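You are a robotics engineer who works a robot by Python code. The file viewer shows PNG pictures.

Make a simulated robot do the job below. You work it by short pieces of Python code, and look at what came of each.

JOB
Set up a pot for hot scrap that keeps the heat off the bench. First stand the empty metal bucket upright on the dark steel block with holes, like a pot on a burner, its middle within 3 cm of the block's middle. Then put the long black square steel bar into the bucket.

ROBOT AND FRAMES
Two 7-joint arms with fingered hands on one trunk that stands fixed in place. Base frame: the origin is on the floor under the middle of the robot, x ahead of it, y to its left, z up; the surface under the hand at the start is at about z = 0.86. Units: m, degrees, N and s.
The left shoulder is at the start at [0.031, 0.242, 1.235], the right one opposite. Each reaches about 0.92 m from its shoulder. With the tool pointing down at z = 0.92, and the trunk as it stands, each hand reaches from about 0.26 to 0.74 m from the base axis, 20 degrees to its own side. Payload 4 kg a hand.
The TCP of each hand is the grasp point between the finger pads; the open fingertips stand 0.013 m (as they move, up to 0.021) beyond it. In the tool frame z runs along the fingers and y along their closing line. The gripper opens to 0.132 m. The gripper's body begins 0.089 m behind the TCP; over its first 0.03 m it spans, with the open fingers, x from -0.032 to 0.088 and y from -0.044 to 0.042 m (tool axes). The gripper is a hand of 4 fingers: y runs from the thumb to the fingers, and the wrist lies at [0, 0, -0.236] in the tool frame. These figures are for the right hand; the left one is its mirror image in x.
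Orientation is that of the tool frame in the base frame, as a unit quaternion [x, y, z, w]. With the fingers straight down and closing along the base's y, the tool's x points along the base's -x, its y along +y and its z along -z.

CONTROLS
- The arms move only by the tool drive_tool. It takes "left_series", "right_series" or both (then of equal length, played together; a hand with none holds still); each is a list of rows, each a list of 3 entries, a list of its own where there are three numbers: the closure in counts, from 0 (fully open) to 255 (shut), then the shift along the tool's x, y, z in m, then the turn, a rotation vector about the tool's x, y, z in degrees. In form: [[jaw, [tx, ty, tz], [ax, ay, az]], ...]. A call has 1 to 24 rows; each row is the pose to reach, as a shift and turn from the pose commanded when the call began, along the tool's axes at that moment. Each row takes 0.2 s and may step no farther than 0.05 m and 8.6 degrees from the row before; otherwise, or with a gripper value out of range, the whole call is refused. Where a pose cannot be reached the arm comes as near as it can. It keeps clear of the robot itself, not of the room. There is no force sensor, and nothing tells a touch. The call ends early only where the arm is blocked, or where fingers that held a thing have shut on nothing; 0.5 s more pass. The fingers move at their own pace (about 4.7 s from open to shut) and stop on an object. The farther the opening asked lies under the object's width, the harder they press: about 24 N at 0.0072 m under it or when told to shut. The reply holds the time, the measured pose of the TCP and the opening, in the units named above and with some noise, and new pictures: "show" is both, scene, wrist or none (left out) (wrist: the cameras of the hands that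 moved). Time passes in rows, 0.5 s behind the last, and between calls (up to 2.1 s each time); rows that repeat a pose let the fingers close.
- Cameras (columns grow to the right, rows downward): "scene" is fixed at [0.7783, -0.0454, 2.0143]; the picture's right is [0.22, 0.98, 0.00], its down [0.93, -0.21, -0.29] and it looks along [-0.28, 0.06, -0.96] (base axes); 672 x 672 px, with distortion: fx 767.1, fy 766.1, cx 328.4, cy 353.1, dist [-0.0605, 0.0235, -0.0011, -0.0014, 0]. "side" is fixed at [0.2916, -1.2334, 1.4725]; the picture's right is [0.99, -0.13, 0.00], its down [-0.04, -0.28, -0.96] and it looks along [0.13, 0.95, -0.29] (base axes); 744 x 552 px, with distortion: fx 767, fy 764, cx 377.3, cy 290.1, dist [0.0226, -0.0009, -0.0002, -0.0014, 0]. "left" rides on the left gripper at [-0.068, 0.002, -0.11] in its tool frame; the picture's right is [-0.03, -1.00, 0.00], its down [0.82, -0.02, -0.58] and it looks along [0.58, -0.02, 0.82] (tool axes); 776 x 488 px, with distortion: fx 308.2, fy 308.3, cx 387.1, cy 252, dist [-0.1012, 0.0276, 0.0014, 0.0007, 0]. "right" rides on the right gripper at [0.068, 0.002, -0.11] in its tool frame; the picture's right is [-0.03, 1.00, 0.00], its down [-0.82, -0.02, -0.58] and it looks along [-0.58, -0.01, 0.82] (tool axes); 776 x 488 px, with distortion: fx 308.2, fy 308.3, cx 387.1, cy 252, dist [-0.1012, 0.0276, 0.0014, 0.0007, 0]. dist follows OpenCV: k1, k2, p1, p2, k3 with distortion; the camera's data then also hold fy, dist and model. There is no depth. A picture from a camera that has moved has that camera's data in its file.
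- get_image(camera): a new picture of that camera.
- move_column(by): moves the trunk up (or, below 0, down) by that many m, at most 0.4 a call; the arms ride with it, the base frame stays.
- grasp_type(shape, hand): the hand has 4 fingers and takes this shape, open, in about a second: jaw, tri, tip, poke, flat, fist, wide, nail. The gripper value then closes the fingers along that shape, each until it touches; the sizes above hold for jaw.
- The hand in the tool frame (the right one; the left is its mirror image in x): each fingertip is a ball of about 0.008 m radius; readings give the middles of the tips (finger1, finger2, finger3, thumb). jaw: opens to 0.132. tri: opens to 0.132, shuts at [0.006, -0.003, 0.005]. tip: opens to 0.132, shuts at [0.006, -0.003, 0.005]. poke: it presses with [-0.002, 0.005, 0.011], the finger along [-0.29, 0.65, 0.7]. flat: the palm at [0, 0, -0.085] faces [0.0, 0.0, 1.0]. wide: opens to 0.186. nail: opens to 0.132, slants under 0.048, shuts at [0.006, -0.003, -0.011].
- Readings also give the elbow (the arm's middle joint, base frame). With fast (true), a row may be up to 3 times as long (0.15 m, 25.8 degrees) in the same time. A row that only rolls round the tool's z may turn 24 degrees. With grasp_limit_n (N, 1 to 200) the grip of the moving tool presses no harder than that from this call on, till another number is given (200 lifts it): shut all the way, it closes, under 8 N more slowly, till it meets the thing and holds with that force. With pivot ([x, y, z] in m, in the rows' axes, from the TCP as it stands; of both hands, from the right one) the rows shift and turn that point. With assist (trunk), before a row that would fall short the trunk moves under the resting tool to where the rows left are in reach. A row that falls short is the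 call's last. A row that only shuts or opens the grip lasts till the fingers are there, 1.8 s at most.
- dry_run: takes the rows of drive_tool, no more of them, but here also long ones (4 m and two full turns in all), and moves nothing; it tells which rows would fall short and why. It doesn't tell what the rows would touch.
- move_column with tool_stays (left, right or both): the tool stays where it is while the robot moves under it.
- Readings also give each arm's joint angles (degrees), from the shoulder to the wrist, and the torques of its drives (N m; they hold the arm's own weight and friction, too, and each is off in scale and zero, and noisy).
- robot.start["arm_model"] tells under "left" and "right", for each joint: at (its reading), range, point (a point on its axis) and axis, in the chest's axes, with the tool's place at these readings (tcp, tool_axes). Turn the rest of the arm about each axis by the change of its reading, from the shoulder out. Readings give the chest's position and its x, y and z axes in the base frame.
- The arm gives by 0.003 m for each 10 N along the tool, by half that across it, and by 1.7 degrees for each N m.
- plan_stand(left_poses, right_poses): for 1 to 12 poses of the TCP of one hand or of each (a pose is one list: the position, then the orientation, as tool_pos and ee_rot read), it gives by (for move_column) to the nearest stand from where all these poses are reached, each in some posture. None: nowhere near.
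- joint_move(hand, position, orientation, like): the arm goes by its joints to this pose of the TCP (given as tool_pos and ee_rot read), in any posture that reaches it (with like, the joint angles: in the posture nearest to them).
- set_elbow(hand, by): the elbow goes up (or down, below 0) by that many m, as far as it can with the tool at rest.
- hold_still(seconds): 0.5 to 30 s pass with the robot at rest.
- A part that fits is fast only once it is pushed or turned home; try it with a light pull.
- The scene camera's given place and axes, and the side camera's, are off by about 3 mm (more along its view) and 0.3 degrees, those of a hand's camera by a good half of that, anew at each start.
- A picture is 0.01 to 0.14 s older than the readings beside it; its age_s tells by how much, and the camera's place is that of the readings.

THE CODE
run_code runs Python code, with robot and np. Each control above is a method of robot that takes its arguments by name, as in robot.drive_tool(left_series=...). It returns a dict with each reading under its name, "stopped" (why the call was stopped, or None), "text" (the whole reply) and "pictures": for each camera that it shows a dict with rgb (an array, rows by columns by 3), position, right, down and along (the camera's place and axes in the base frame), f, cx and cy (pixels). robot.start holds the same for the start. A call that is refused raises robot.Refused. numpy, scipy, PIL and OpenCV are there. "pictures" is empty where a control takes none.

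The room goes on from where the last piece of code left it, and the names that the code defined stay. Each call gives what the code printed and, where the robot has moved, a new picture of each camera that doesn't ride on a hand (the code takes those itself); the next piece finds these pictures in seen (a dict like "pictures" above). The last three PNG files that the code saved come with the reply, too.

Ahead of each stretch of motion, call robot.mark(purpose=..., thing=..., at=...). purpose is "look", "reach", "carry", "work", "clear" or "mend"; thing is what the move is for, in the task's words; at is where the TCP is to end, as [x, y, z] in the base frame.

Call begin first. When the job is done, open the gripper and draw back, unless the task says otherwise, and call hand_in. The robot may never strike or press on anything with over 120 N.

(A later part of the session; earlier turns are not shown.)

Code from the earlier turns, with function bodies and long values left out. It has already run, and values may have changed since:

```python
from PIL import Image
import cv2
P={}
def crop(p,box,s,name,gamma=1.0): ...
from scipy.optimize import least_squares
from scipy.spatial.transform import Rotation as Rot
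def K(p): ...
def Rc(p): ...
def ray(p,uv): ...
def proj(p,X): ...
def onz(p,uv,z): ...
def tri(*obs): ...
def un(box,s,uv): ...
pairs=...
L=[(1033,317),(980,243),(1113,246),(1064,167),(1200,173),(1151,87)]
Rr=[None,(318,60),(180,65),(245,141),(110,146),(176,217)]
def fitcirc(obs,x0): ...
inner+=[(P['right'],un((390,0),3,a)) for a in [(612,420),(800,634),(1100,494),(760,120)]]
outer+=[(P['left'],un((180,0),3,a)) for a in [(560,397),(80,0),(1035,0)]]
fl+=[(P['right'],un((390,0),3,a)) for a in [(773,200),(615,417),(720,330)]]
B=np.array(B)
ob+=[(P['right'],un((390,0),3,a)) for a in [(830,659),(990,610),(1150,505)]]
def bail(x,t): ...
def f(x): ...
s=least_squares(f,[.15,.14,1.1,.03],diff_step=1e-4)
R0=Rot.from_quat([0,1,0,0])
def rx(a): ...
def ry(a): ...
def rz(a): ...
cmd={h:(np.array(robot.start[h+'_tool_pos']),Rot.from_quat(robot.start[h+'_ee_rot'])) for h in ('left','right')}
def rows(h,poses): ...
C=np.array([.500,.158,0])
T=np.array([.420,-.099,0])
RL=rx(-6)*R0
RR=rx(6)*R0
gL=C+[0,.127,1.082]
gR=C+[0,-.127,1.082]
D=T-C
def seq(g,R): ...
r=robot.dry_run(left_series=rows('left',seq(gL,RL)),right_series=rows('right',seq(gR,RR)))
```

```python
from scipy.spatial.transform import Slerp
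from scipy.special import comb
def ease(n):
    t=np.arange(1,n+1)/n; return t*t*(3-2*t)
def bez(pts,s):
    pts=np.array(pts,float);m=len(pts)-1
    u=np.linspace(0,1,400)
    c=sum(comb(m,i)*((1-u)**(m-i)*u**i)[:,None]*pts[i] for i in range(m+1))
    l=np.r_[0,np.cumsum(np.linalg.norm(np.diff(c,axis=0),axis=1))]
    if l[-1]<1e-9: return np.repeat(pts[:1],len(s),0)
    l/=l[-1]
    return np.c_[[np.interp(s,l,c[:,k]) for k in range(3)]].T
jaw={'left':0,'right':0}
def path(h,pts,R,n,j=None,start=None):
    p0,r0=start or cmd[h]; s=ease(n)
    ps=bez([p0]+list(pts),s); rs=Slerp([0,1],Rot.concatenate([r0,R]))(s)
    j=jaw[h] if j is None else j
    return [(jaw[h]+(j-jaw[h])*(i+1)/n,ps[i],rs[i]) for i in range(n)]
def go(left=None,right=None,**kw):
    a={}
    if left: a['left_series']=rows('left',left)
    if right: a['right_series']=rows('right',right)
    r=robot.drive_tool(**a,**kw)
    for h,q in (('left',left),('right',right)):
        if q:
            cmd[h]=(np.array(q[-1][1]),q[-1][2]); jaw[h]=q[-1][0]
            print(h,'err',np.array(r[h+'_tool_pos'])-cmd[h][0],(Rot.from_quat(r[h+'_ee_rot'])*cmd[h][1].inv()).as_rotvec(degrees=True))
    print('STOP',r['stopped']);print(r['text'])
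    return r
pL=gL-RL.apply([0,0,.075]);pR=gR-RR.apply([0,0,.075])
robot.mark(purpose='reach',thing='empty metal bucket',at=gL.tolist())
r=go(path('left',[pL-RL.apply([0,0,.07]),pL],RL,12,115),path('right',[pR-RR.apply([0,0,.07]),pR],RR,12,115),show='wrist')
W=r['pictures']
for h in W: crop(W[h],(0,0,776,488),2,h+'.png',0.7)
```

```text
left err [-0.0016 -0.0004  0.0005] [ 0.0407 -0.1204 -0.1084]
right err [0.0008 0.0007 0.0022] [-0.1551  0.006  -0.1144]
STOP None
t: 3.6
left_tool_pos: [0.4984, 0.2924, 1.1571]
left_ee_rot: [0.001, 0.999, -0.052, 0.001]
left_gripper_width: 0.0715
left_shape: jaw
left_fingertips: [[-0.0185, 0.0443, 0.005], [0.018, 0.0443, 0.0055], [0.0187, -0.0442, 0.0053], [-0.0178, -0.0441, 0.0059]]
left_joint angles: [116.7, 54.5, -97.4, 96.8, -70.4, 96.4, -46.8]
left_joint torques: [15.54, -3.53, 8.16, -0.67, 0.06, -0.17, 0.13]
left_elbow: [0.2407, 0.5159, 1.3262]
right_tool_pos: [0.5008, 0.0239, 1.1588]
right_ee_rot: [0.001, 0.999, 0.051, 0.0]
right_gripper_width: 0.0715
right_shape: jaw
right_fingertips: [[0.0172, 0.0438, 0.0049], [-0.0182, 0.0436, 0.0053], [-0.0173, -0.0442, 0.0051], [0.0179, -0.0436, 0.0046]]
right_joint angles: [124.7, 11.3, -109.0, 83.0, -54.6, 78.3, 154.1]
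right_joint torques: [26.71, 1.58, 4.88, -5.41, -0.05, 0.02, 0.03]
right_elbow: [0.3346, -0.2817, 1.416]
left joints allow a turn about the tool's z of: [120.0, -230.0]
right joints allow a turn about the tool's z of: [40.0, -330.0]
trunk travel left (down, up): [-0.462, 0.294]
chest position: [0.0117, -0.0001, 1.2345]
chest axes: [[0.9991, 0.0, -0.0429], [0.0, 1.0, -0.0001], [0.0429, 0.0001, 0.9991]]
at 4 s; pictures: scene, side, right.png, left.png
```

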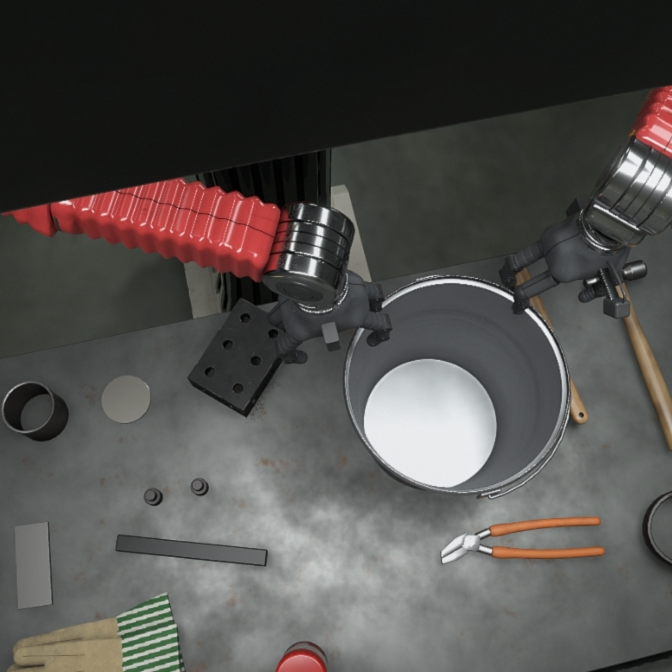

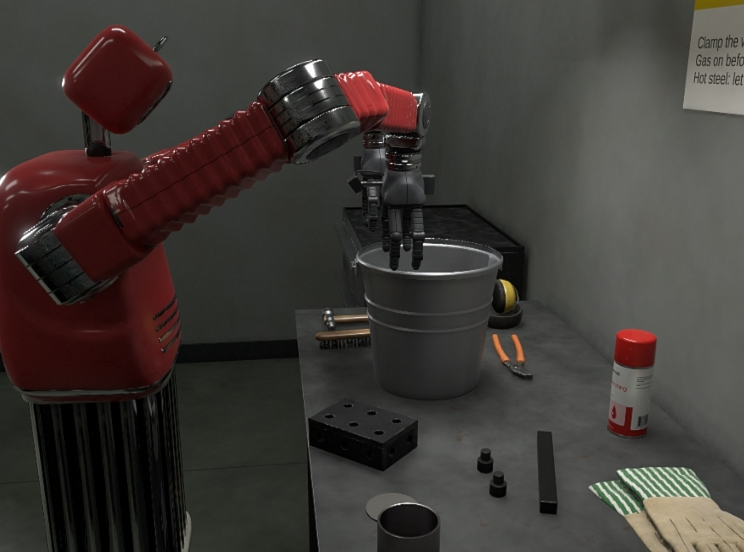

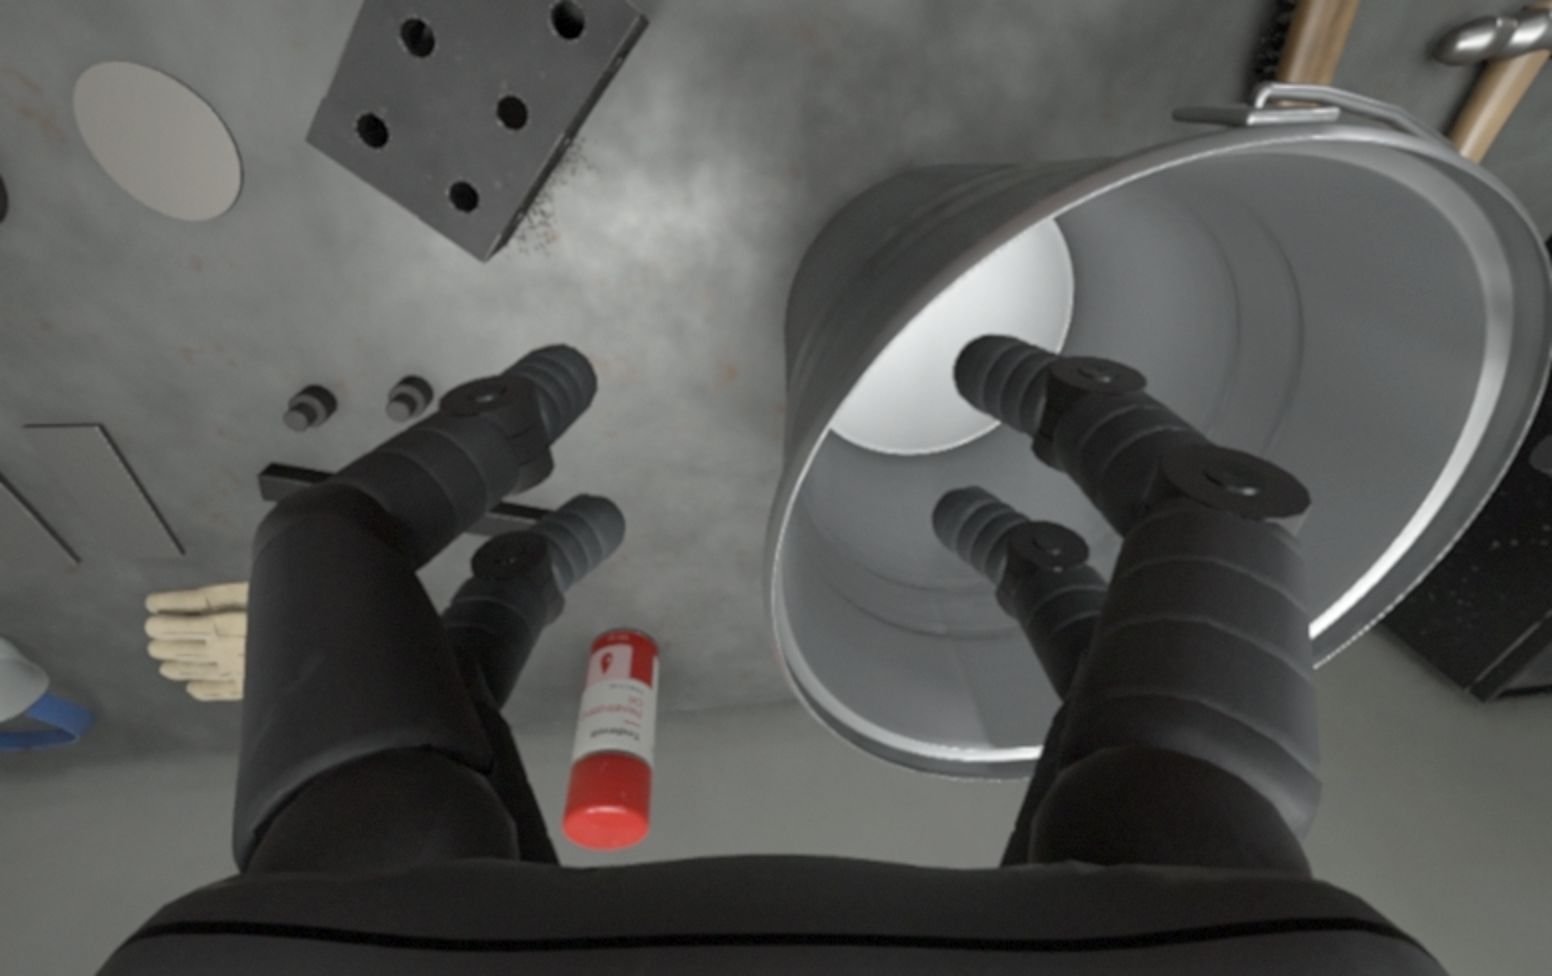

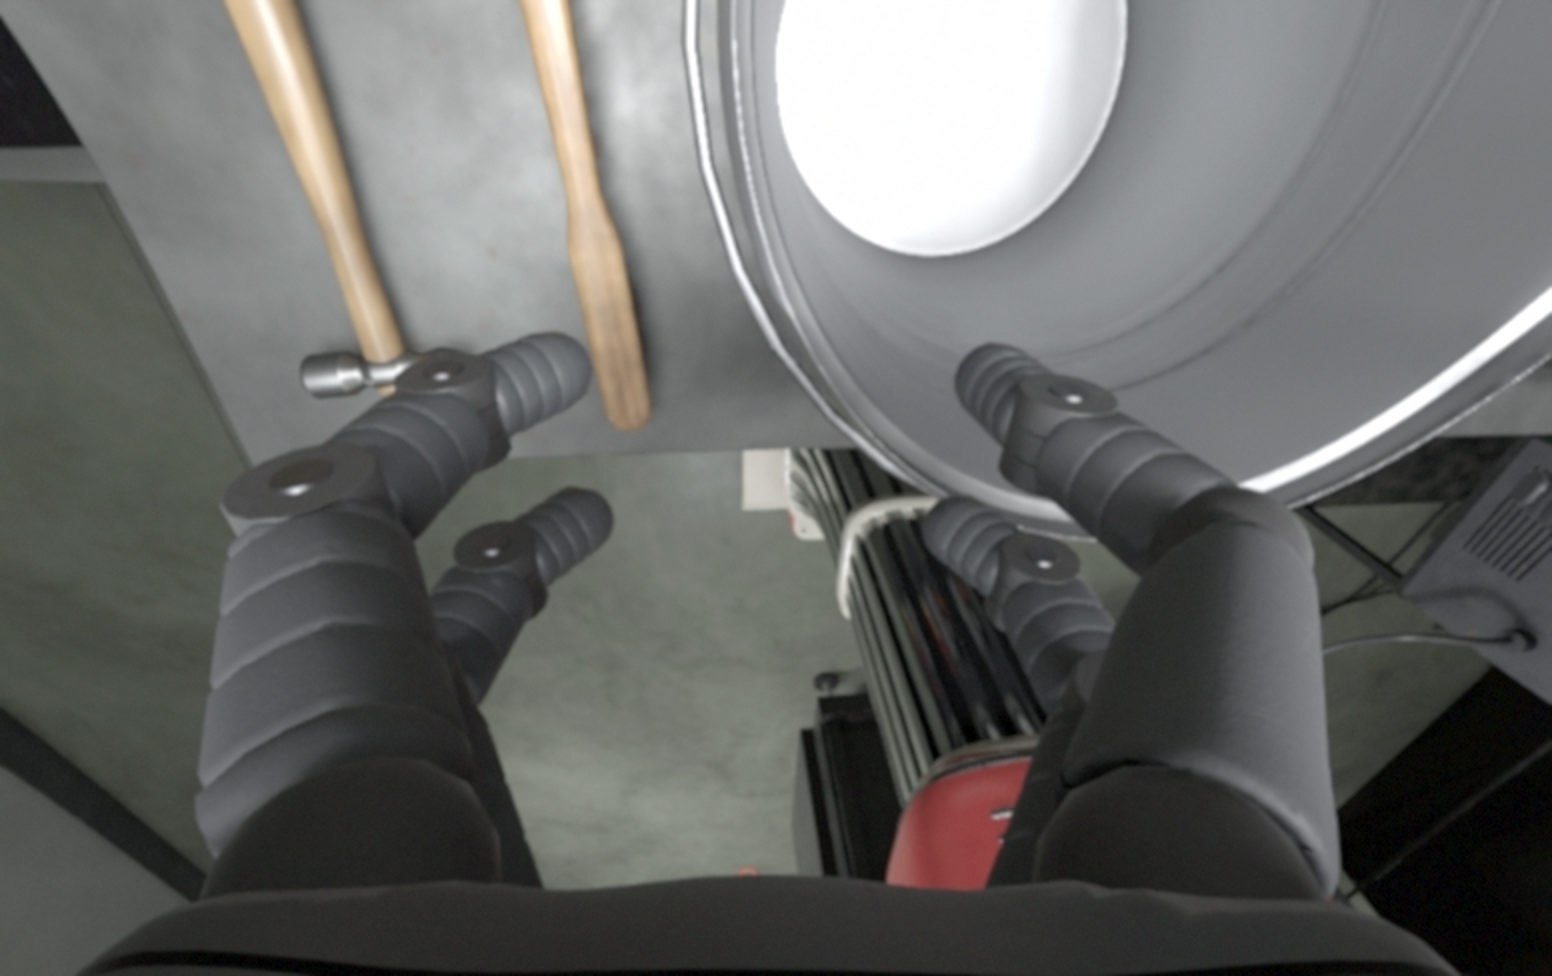

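```python
S1=dict(seen)
Q={c:robot.get_image(camera=c)['pictures'][c] for c in ['scene','side','left','right']}
for c in ('scene','side'): print(c,(np.abs(Q[c]['rgb'].astype(int)-S1[c]['rgb']).max(2)>40).sum())
crop(Q['scene'],(330,255,590,515),4,'a.png',0.8)
crop(Q['side'],(330,215,520,415),5,'b.png',0.65)
fl=[(W['left'],un((0,0),2,a)) for a in [(930,256),(776,75),(1126,30),(820,207),(1060,192)]]
fl+=[(W['right'],un((0,0),2,a)) for a in [(1074,290),(910,455),(835,430),(995,427),(1056,220)]]
print('floor',fitcirc(fl,[.57,.17,.87,.1]))
```

```text
scene 0
side 0
floor (array([0.5787, 0.1617, 0.87  , 0.101 ]), array([-1.1, -0.1,  1.7,  0.4, -1. , -0.1, -0.2, -0.7, -0.9,  1.2]))
at 4 s; pictures: a.png, b.png
```

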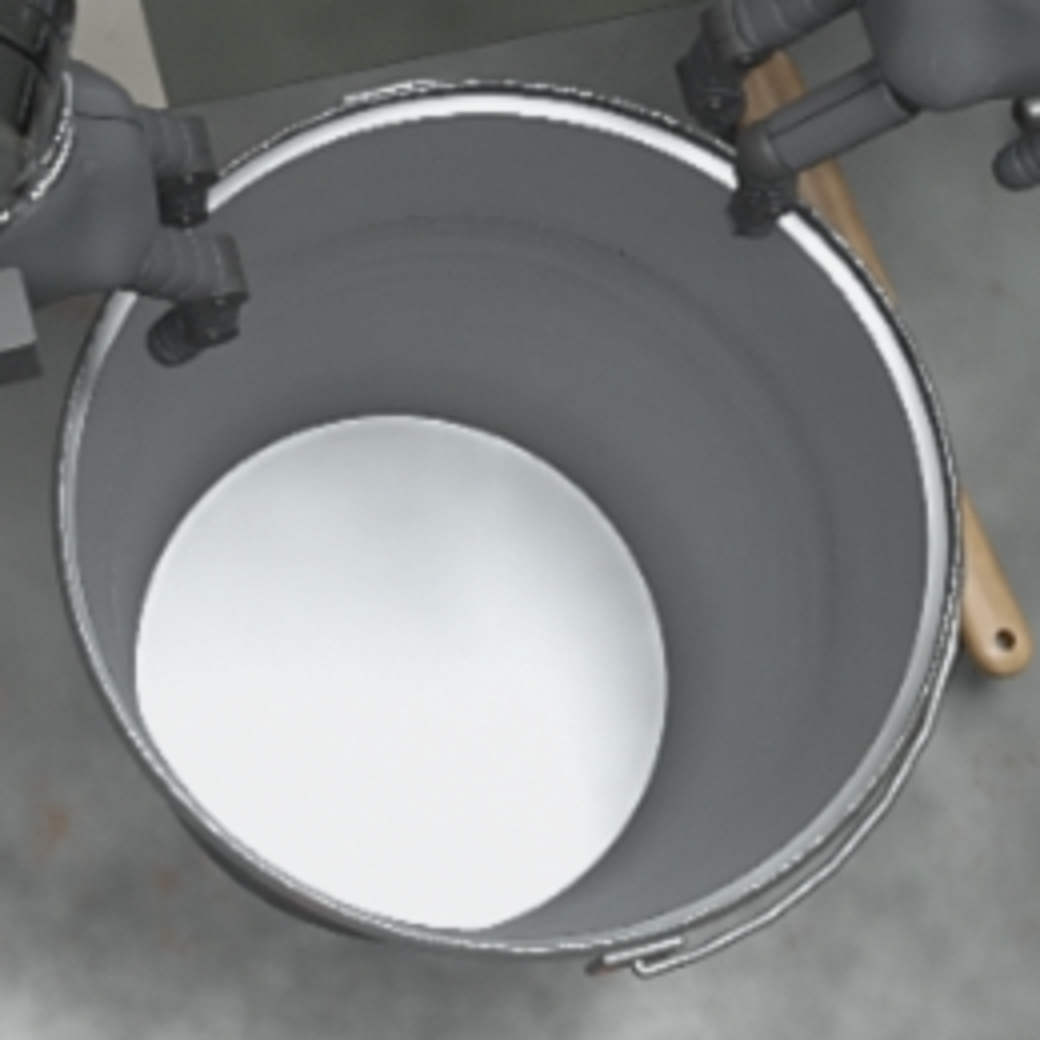

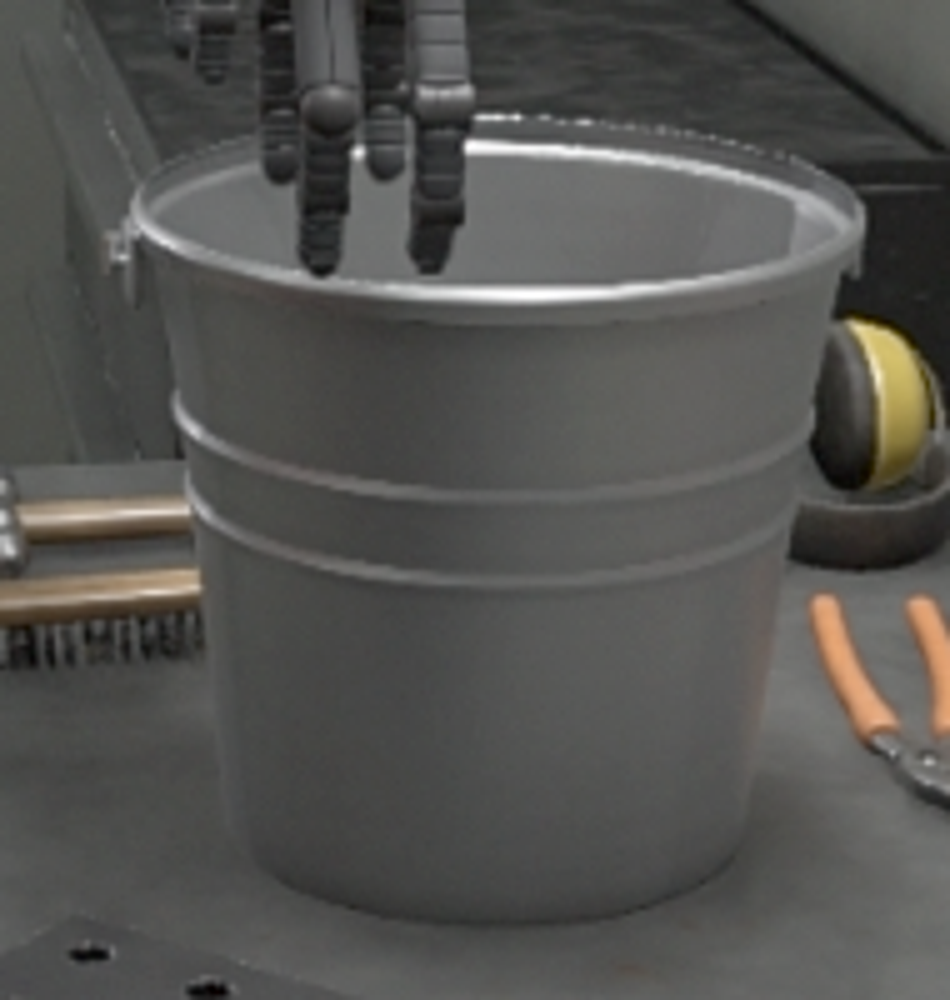

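```python
fl2=fl+[(Q['scene'],un((330,255),4,a)) for a in [(395,414),(135,670),(668,680),(580,880),(212,490),(590,490)]]
print('floor',fitcirc(fl2,[.57,.17,.87,.1]))
print('lugs',tri((Q['scene'],un((330,255),4,(643,953))),(Q['side'],un((330,215),5,(860,225)))),tri((Q['scene'],un((330,255),4,(380,93))),(Q['side'],un((330,215),5,(130,228))),(W['right'],un((0,0),2,(1293,116)))))
def circ(c,R,z,n=360):
    t=np.linspace(0,2*np.pi,n);return np.c_[c[0]+R*np.cos(t),c[1]+R*np.sin(t),0*t+z]
def overlay(p,sets,name,box=None,s=2,g=.7):
    a=(255*(p['rgb']/255.)**g).astype(np.uint8);box=box or (0,0,a.shape[1],a.shape[0])
    a=cv2.resize(a[box[1]:box[3],box[0]:box[2]],None,fx=s,fy=s,interpolation=cv2.INTER_CUBIC)
    for X,col in zip(sets,[(255,0,0),(0,255,0),(0,100,255),(255,255,0),(255,0,255)]):
        X=np.atleast_2d(X);X=X[(X-p['position'])@p['along']>.02]
        if len(X)==0: continue
        for u in proj(p,X):
            if abs(u).max()<3000: cv2.circle(a,(int(round((u[0]-box[0]+.5)*s-.5)),int(round((u[1]-box[1]+.5)*s-.5))),1,col,-1)
    Image.fromarray(a).save(name)
C=np.array([.578,.161,0])
for h in W: overlay(W[h],[circ(C,.128,1.11),circ(C,.137,1.11),circ(C,.1015,.868)],h+'.png')
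gL=C+[0,.127,1.082];gR=C+[0,-.127,1.082];D=T-C
r=robot.dry_run(left_series=rows('left',seq(gL,RL)),right_series=rows('right',seq(gR,RR)));print(r['text'])
```

```text
floor (array([0.5782, 0.1603, 0.8677, 0.1018]), array([-1.7,  0.1,  1.2,  0.2, -1.7,  1. ,  0.3, -1.2,  0.2,  1.6, -0.1,
        1.7, -1.7, -0.4,  0.3,  0. ]))
lugs (array([0.7194, 0.1632, 1.1052]), [array([-0.1,  1.6]), array([-1. , -0.1])]) (array([0.4378, 0.1554, 1.1151]), [array([ 0.5, -1.5]), array([0.8, 0.1]), array([-2.7, -0.1])])
every row is in reach
left fingertips at the last pose, as now bent (base frame): [[0.437, 0.072, 1.214], [0.401, 0.072, 1.214], [0.401, -0.016, 1.223], [0.437, -0.016, 1.223]]
right fingertips at the last pose, as now bent (base frame): [[0.402, -0.182, 1.223], [0.438, -0.182, 1.223], [0.438, -0.269, 1.214], [0.402, -0.269, 1.214]]
at 4 s; pictures: scene, side, right.png, left.png
```

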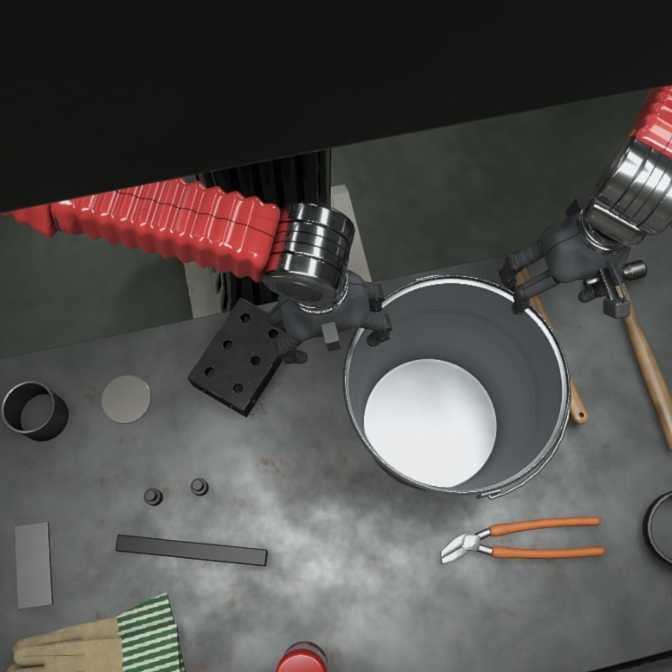

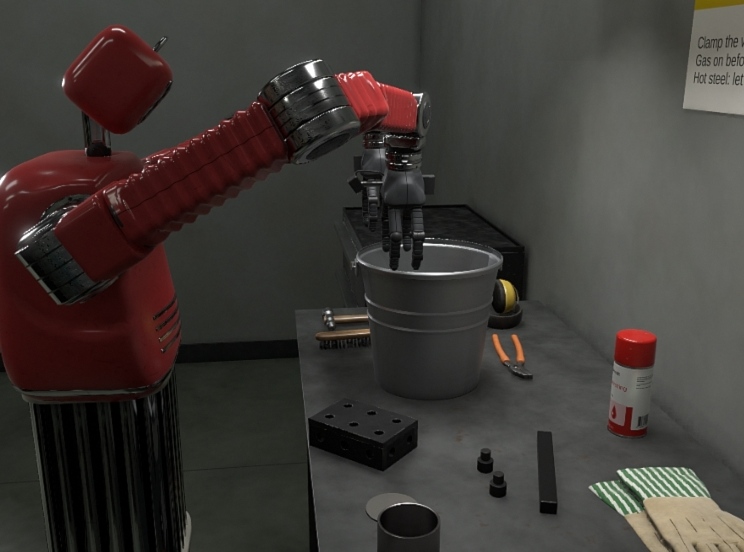

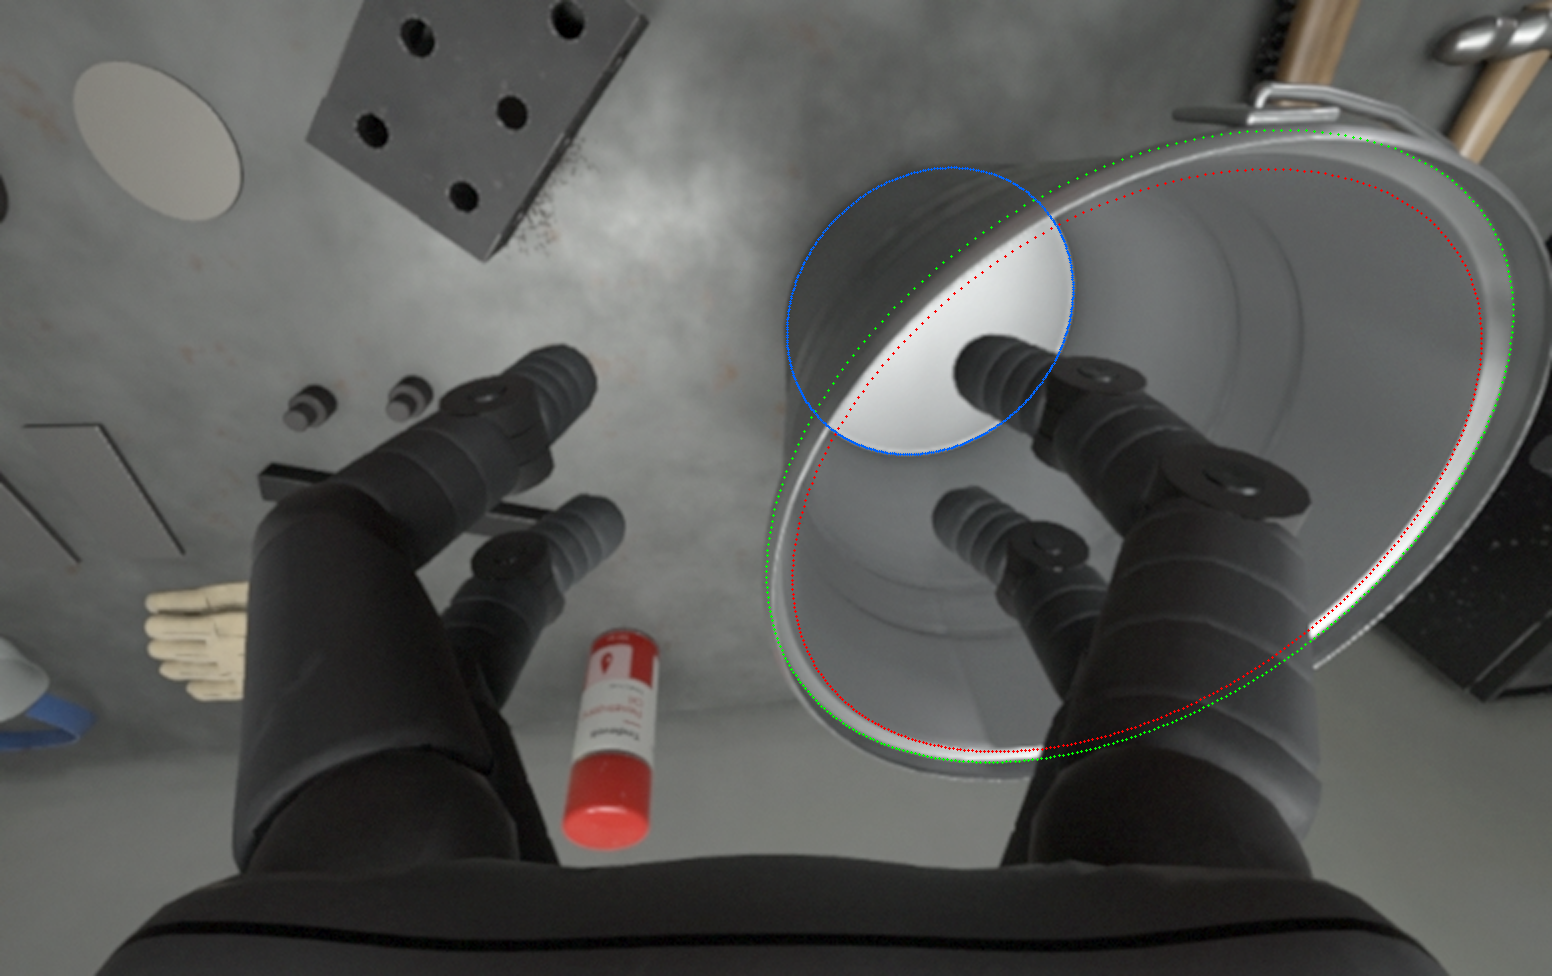

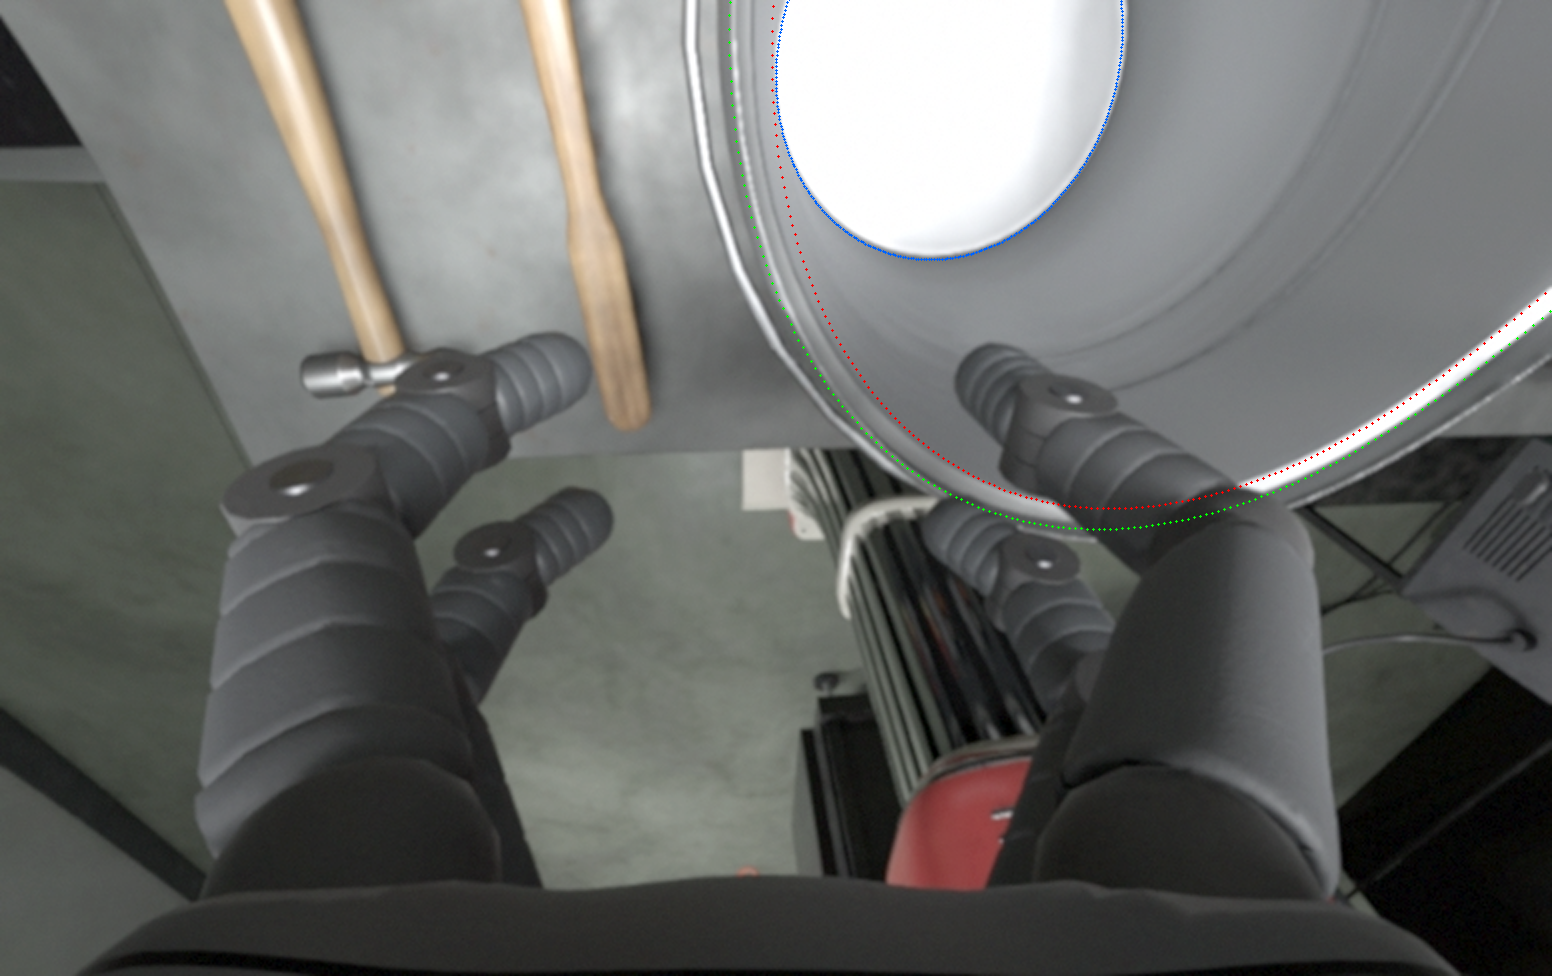

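```python
gL=C+[0,.1268,1.082];gR=C+[0,-.1268,1.082]
pL=gL-RL.apply([0,0,.075]);pR=gR-RR.apply([0,0,.075])
robot.mark(purpose='reach',thing='empty metal bucket',at=gL.tolist())
r=go(path('left',[pL,pL,gL],RL,9,165),path('right',[pR,pR,gR],RR,9,165),show='wrist')
W=r['pictures']
for h in W: overlay(W[h],[circ(C,.130,1.11),circ(C,.137,1.11),circ(C,.1015,.868)],h+'.png',s=1)
```

```text
left err [-0.0028  0.0003  0.0024] [ 0.0407 -0.1204 -0.1084]
right err [0.003  0.0006 0.0024] [-0.1551  0.006  -0.1144]
STOP None
t: 6.0
left_tool_pos: [0.5752, 0.2881, 1.0844]
left_ee_rot: [0.001, 0.999, -0.052, 0.001]
left_gripper_width: 0.0459
left_shape: jaw
left_fingertips: [[-0.0177, 0.0325, 0.005], [0.0177, 0.0313, 0.0049], [0.0185, -0.0316, 0.0054], [-0.0181, -0.0312, 0.0047]]
left_joint angles: [108.3, 45.8, -100.7, 82.0, -74.6, 88.8, -54.8]
left_joint torques: [19.2, -1.36, 7.5, 0.05, 0.01, -0.15, 0.1]
left_elbow: [0.2909, 0.474, 1.3031]
right_tool_pos: [0.581, 0.0348, 1.0844]
right_ee_rot: [0.001, 0.999, 0.051, 0.0]
right_gripper_width: 0.0446
right_shape: jaw
right_fingertips: [[0.0178, 0.028, 0.0041], [-0.0177, 0.0287, 0.0043], [-0.0171, -0.0274, 0.0039], [0.0178, -0.0302, 0.0052]]
right_joint angles: [113.7, 4.0, -112.2, 64.3, -58.4, 77.1, 143.7]
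right_joint torques: [29.84, 1.45, 4.71, -4.66, -0.11, 0.0, 0.05]
right_elbow: [0.3652, -0.2386, 1.3513]
left joints allow a turn about the tool's z of: [110.0, -230.0]
right joints allow a turn about the tool's z of: [30.0, -320.0]
trunk travel left (down, up): [-0.462, 0.294]
chest position: [0.0122, -0.0001, 1.2337]
chest axes: [[0.9991, 0.0, -0.0435], [0.0, 1.0, -0.0001], [0.0435, 0.0001, 0.9991]]
at 6 s; pictures: scene, side, right.png, left.png
```

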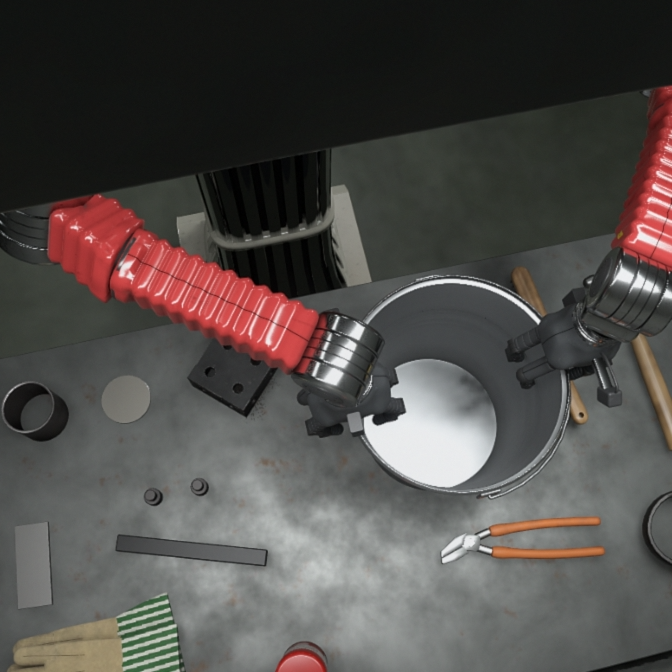

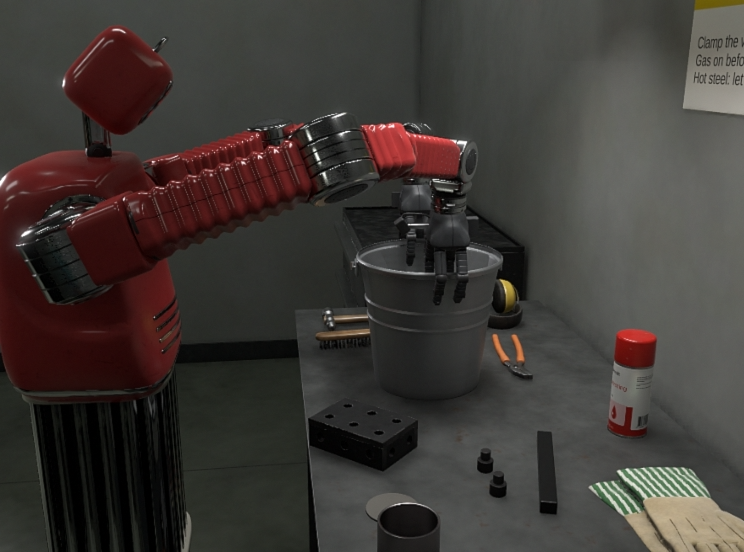

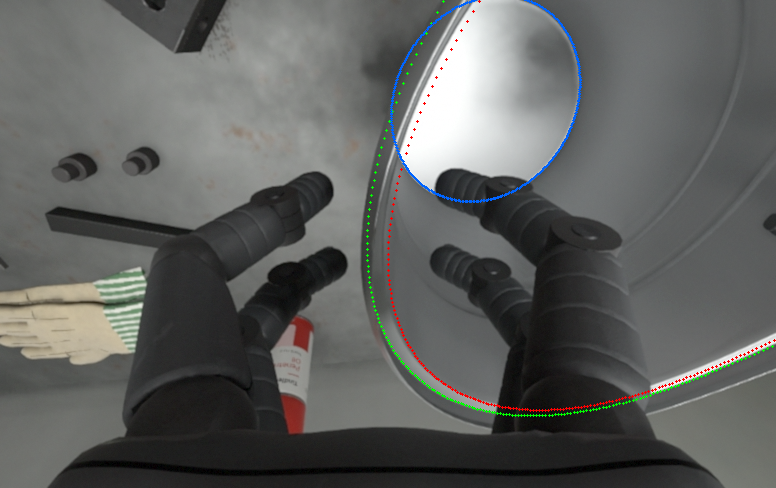

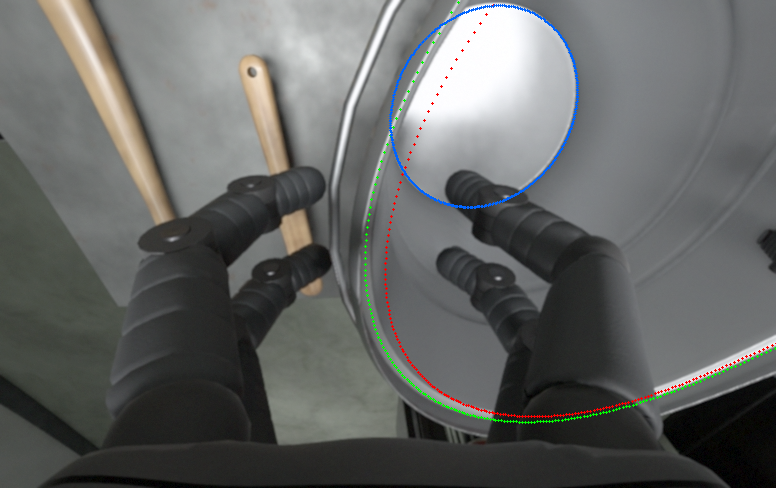

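```python
def stay(h,j,n=1): return [(j,cmd[h][0],cmd[h][1])]*n
r=go(stay('left',255),stay('right',255),show='wrist')
W=r['pictures'];r_grip=r
for h in W: overlay(W[h],[circ(C,.130,1.11),circ(C,.137,1.11),circ(C,.1015,.868)],h+'.png',s=1)
```

```text
left err [-0.0028  0.0002  0.0009] [ 0.1551 -0.1084  0.1204]
right err [ 0.0019 -0.001  -0.0004] [-0.2695  0.1144  0.006 ]
STOP None
t: 8.7
left_tool_pos: [0.5752, 0.288, 1.0829]
left_ee_rot: [-0.001, 0.999, -0.051, 0.001]
left_gripper_width: 0.0009
left_shape: jaw
left_fingertips: [[-0.0173, 0.0096, 0.0035], [0.0183, 0.0086, 0.004], [0.0188, -0.0051, 0.0048], [-0.018, -0.0048, 0.003]]
left_joint angles: [108.2, 45.8, -100.7, 81.9, -74.5, 88.8, -54.7]
left_joint torques: [20.3, -2.58, 9.7, 0.01, 0.45, -0.48, 0.04]
left_elbow: [0.2875, 0.474, 1.3028]
right_tool_pos: [0.5799, 0.0332, 1.0816]
right_ee_rot: [0.0, 0.999, 0.05, -0.001]
right_gripper_width: 0.0008
right_shape: jaw
right_fingertips: [[0.0185, 0.0076, 0.003], [-0.0181, 0.0079, 0.0046], [-0.0183, -0.0061, 0.0041], [0.0181, -0.0072, 0.0052]]
right_joint angles: [113.5, 4.0, -112.2, 64.3, -58.5, 77.1, 143.5]
right_joint torques: [32.21, 1.02, 5.61, -5.15, 0.05, -0.4, 0.12]
right_elbow: [0.3652, -0.2386, 1.3513]
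left joints allow a turn about the tool's z of: [110.0, -230.0]
right joints allow a turn about the tool's z of: [30.0, -320.0]
trunk travel left (down, up): [-0.462, 0.294]
chest position: [0.0136, -0.0007, 1.2333]
chest axes: [[0.999, 0.0, -0.0439], [0.0, 1.0, -0.0002], [0.0439, 0.0002, 0.999]]
at 9 s; pictures: scene, side, right.png, left.png
```

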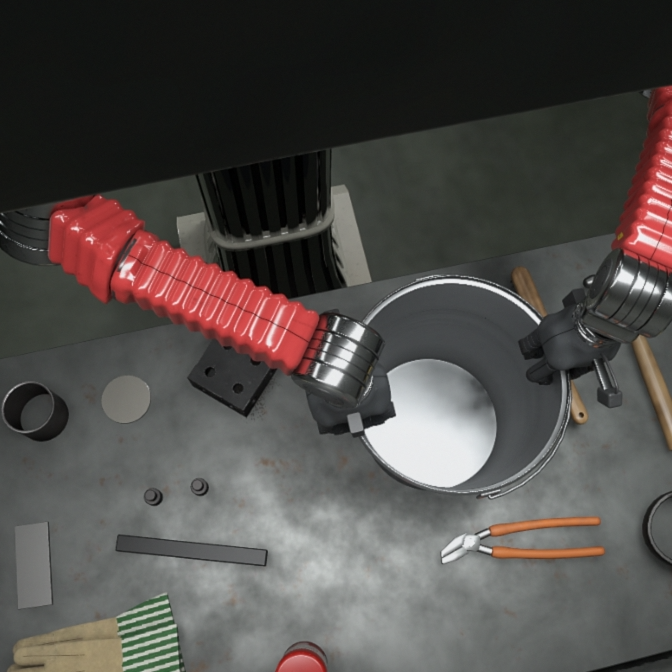

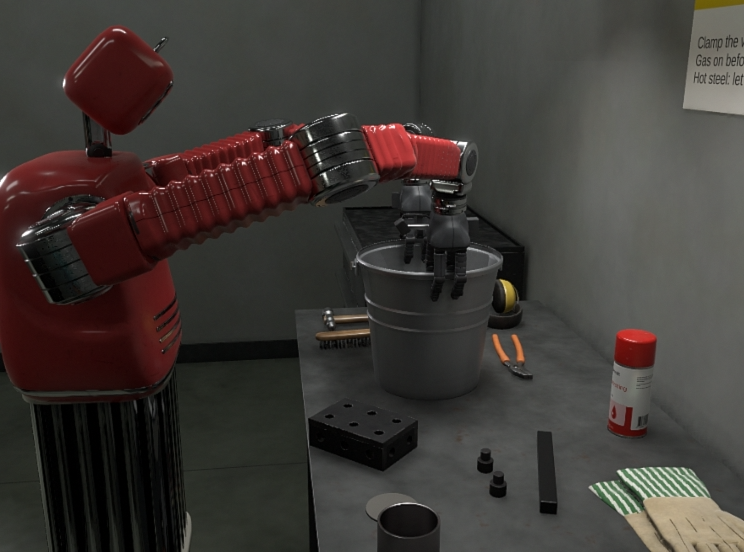

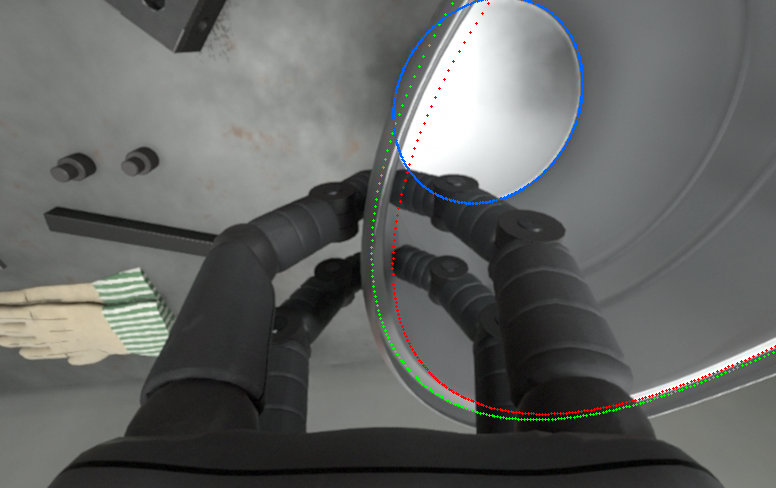

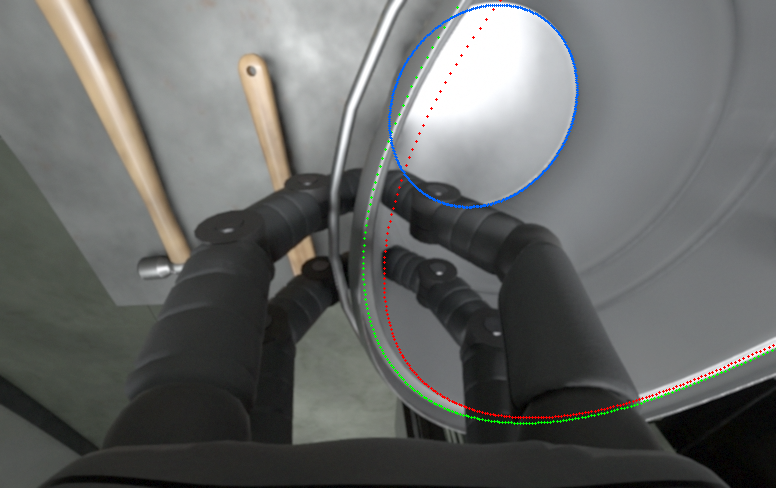

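```python
robot.mark(purpose='carry',thing='empty metal bucket',at=(gL+D+[0,0,.048]).tolist())
def both(offs,n,j=None):
    return path('left',[gL+o for o in offs],RL,n,j),path('right',[gR+o for o in offs],RR,n,j)
Z=np.array([0,0,1.])
r=go(*both([.065*Z,.15*D+.08*Z],8),show='wrist')
W=r['pictures'];c=C+.15*D
for h in W: overlay(W[h],[circ(c,.130,1.19),circ(c,.137,1.19),circ(c,.1015,.948)],h+'.png',s=1)
```

```text
left err [-0.0011 -0.0003  0.0016] [ 0.1551 -0.1084  0.1204]
right err [0.0017 0.0002 0.0013] [-0.0407 -0.1084 -0.1204]
STOP None
t: 10.6
left_tool_pos: [0.5532, 0.2485, 1.1636]
left_ee_rot: [-0.001, 0.999, -0.051, 0.001]
left_gripper_width: 0.001
left_shape: jaw
left_fingertips: [[-0.018, 0.0086, 0.0032], [0.0183, 0.0086, 0.004], [0.0188, -0.0051, 0.0048], [-0.018, -0.0048, 0.003]]
left_joint angles: [114.5, 43.2, -96.8, 84.1, -70.5, 96.0, -48.1]
left_joint torques: [21.15, -1.41, 9.27, -0.58, 0.22, -0.04, 0.03]
left_elbow: [0.2922, 0.4649, 1.3378]
right_tool_pos: [0.556, -0.0046, 1.1633]
right_ee_rot: [0.001, 0.999, 0.052, 0.001]
right_gripper_width: 0.0005
right_shape: jaw
right_fingertips: [[0.0185, 0.0076, 0.003], [-0.0181, 0.0079, 0.0046], [-0.0183, -0.0061, 0.0041], [0.0185, -0.0065, 0.0051]]
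right_joint angles: [122.1, 10.7, -110.3, 71.3, -54.6, 82.4, 144.2]
right_joint torques: [31.47, 1.4, 5.72, -7.59, -0.13, -0.06, 0.06]
right_elbow: [0.3429, -0.2796, 1.4001]
left joints allow a turn about the tool's z of: [120.0, -230.0]
right joints allow a turn about the tool's z of: [50.0, -320.0]
trunk travel left (down, up): [-0.462, 0.294]
chest position: [0.014, -0.0008, 1.2334]
chest axes: [[0.999, 0.0, -0.0442], [0.0, 1.0, -0.0001], [0.0442, 0.0001, 0.999]]
at 11 s; pictures: scene, side, right.png, left.png
```

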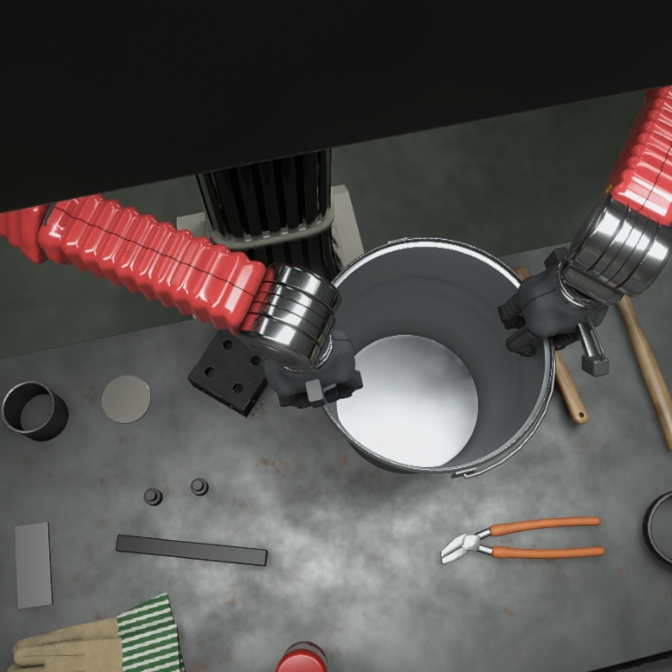

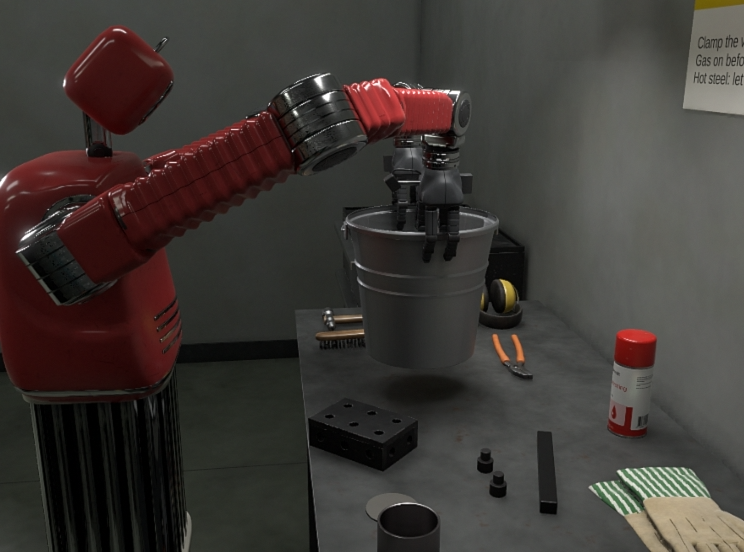

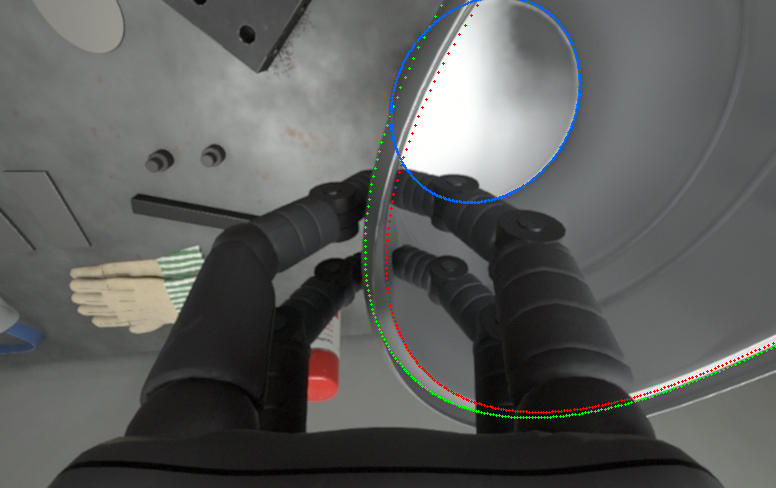

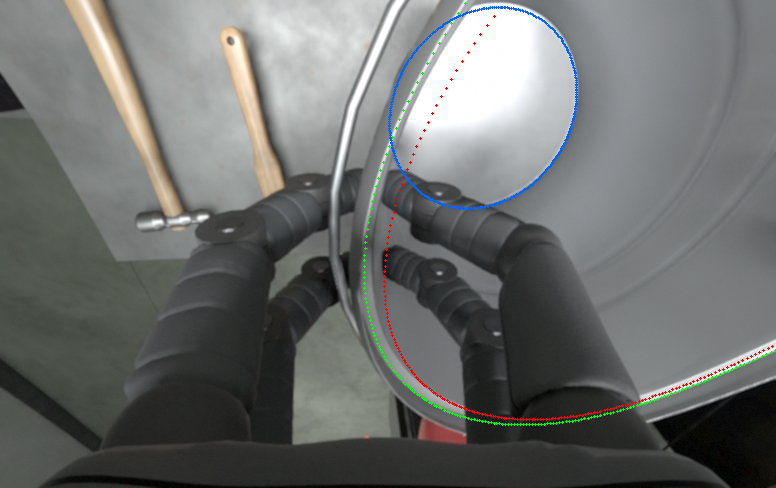

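```python
r=go(*both([.9*D+.08*Z,D+.08*Z,D+.062*Z],15),show='wrist')
W=r['pictures'];c=T
Q={k:robot.get_image(camera=k)['pictures'][k] for k in ['scene','side']}
BL=np.array([[.3319,-.0848,.9115],[.3987,-.0135,.9115],[.5082,-.1144,.9115],[.4408,-.1866,.9115]])
def poly(V,n=30): return np.vstack([np.linspace(V[i],V[(i+1)%len(V)],n) for i in range(len(V))])
def bk(c,dz): return [circ(c,.130,1.11+dz),circ(c,.137,1.11+dz),circ(c,.1015,.868+dz),poly(BL)]
overlay(Q['scene'],bk(T,.062),'a.png',(90,150,390,450),3)
overlay(Q['side'],bk(T,.062),'b.png',(260,220,470,490),4)
overlay(W['left'],bk(T,.062),'c.png',s=1)
```

```text
left err [-0.0011  0.0007  0.0019] [ 0.0407 -0.1144  0.006 ]
right err [0.0002 0.0001 0.0017] [-0.0407 -0.1144 -0.006 ]
STOP None
t: 13.9
left_tool_pos: [0.4189, 0.0285, 1.1459]
left_ee_rot: [0.0, 0.999, -0.052, 0.001]
left_gripper_width: 0.0009
left_shape: jaw
left_fingertips: [[-0.018, 0.0086, 0.0032], [0.0177, 0.0084, 0.0047], [0.0188, -0.0051, 0.0048], [-0.018, -0.0037, 0.0036]]
left_joint angles: [117.5, 26.0, -94.8, 107.0, -65.7, 83.7, -10.0]
left_joint torques: [18.69, 2.1, 8.94, -1.76, -0.03, 0.26, -0.03]
left_elbow: [0.3313, 0.3683, 1.3736]
right_tool_pos: [0.4202, -0.2257, 1.1457]
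right_ee_rot: [0.0, 0.999, 0.052, 0.001]
right_gripper_width: 0.0007
right_shape: jaw
right_fingertips: [[0.0185, 0.0076, 0.003], [-0.0181, 0.0079, 0.0046], [-0.0183, -0.0061, 0.0041], [0.0183, -0.0057, 0.0045]]
right_joint angles: [134.2, 53.0, -115.8, 115.8, -61.6, 82.9, 146.5]
right_joint torques: [20.82, -3.88, 6.03, -6.38, -0.22, 0.17, 0.11]
right_elbow: [0.2143, -0.5076, 1.3788]
left joints allow a turn about the tool's z of: [170.0, -220.0]
right joints allow a turn about the tool's z of: [40.0, -320.0]
trunk travel left (down, up): [-0.462, 0.294]
chest position: [0.0137, -0.0009, 1.2335]
chest axes: [[0.999, 0.0, -0.0439], [0.0, 1.0, 0.0], [0.0439, 0.0, 0.999]]
at 14 s; pictures: scene, side, a.png, b.png, c.png
```

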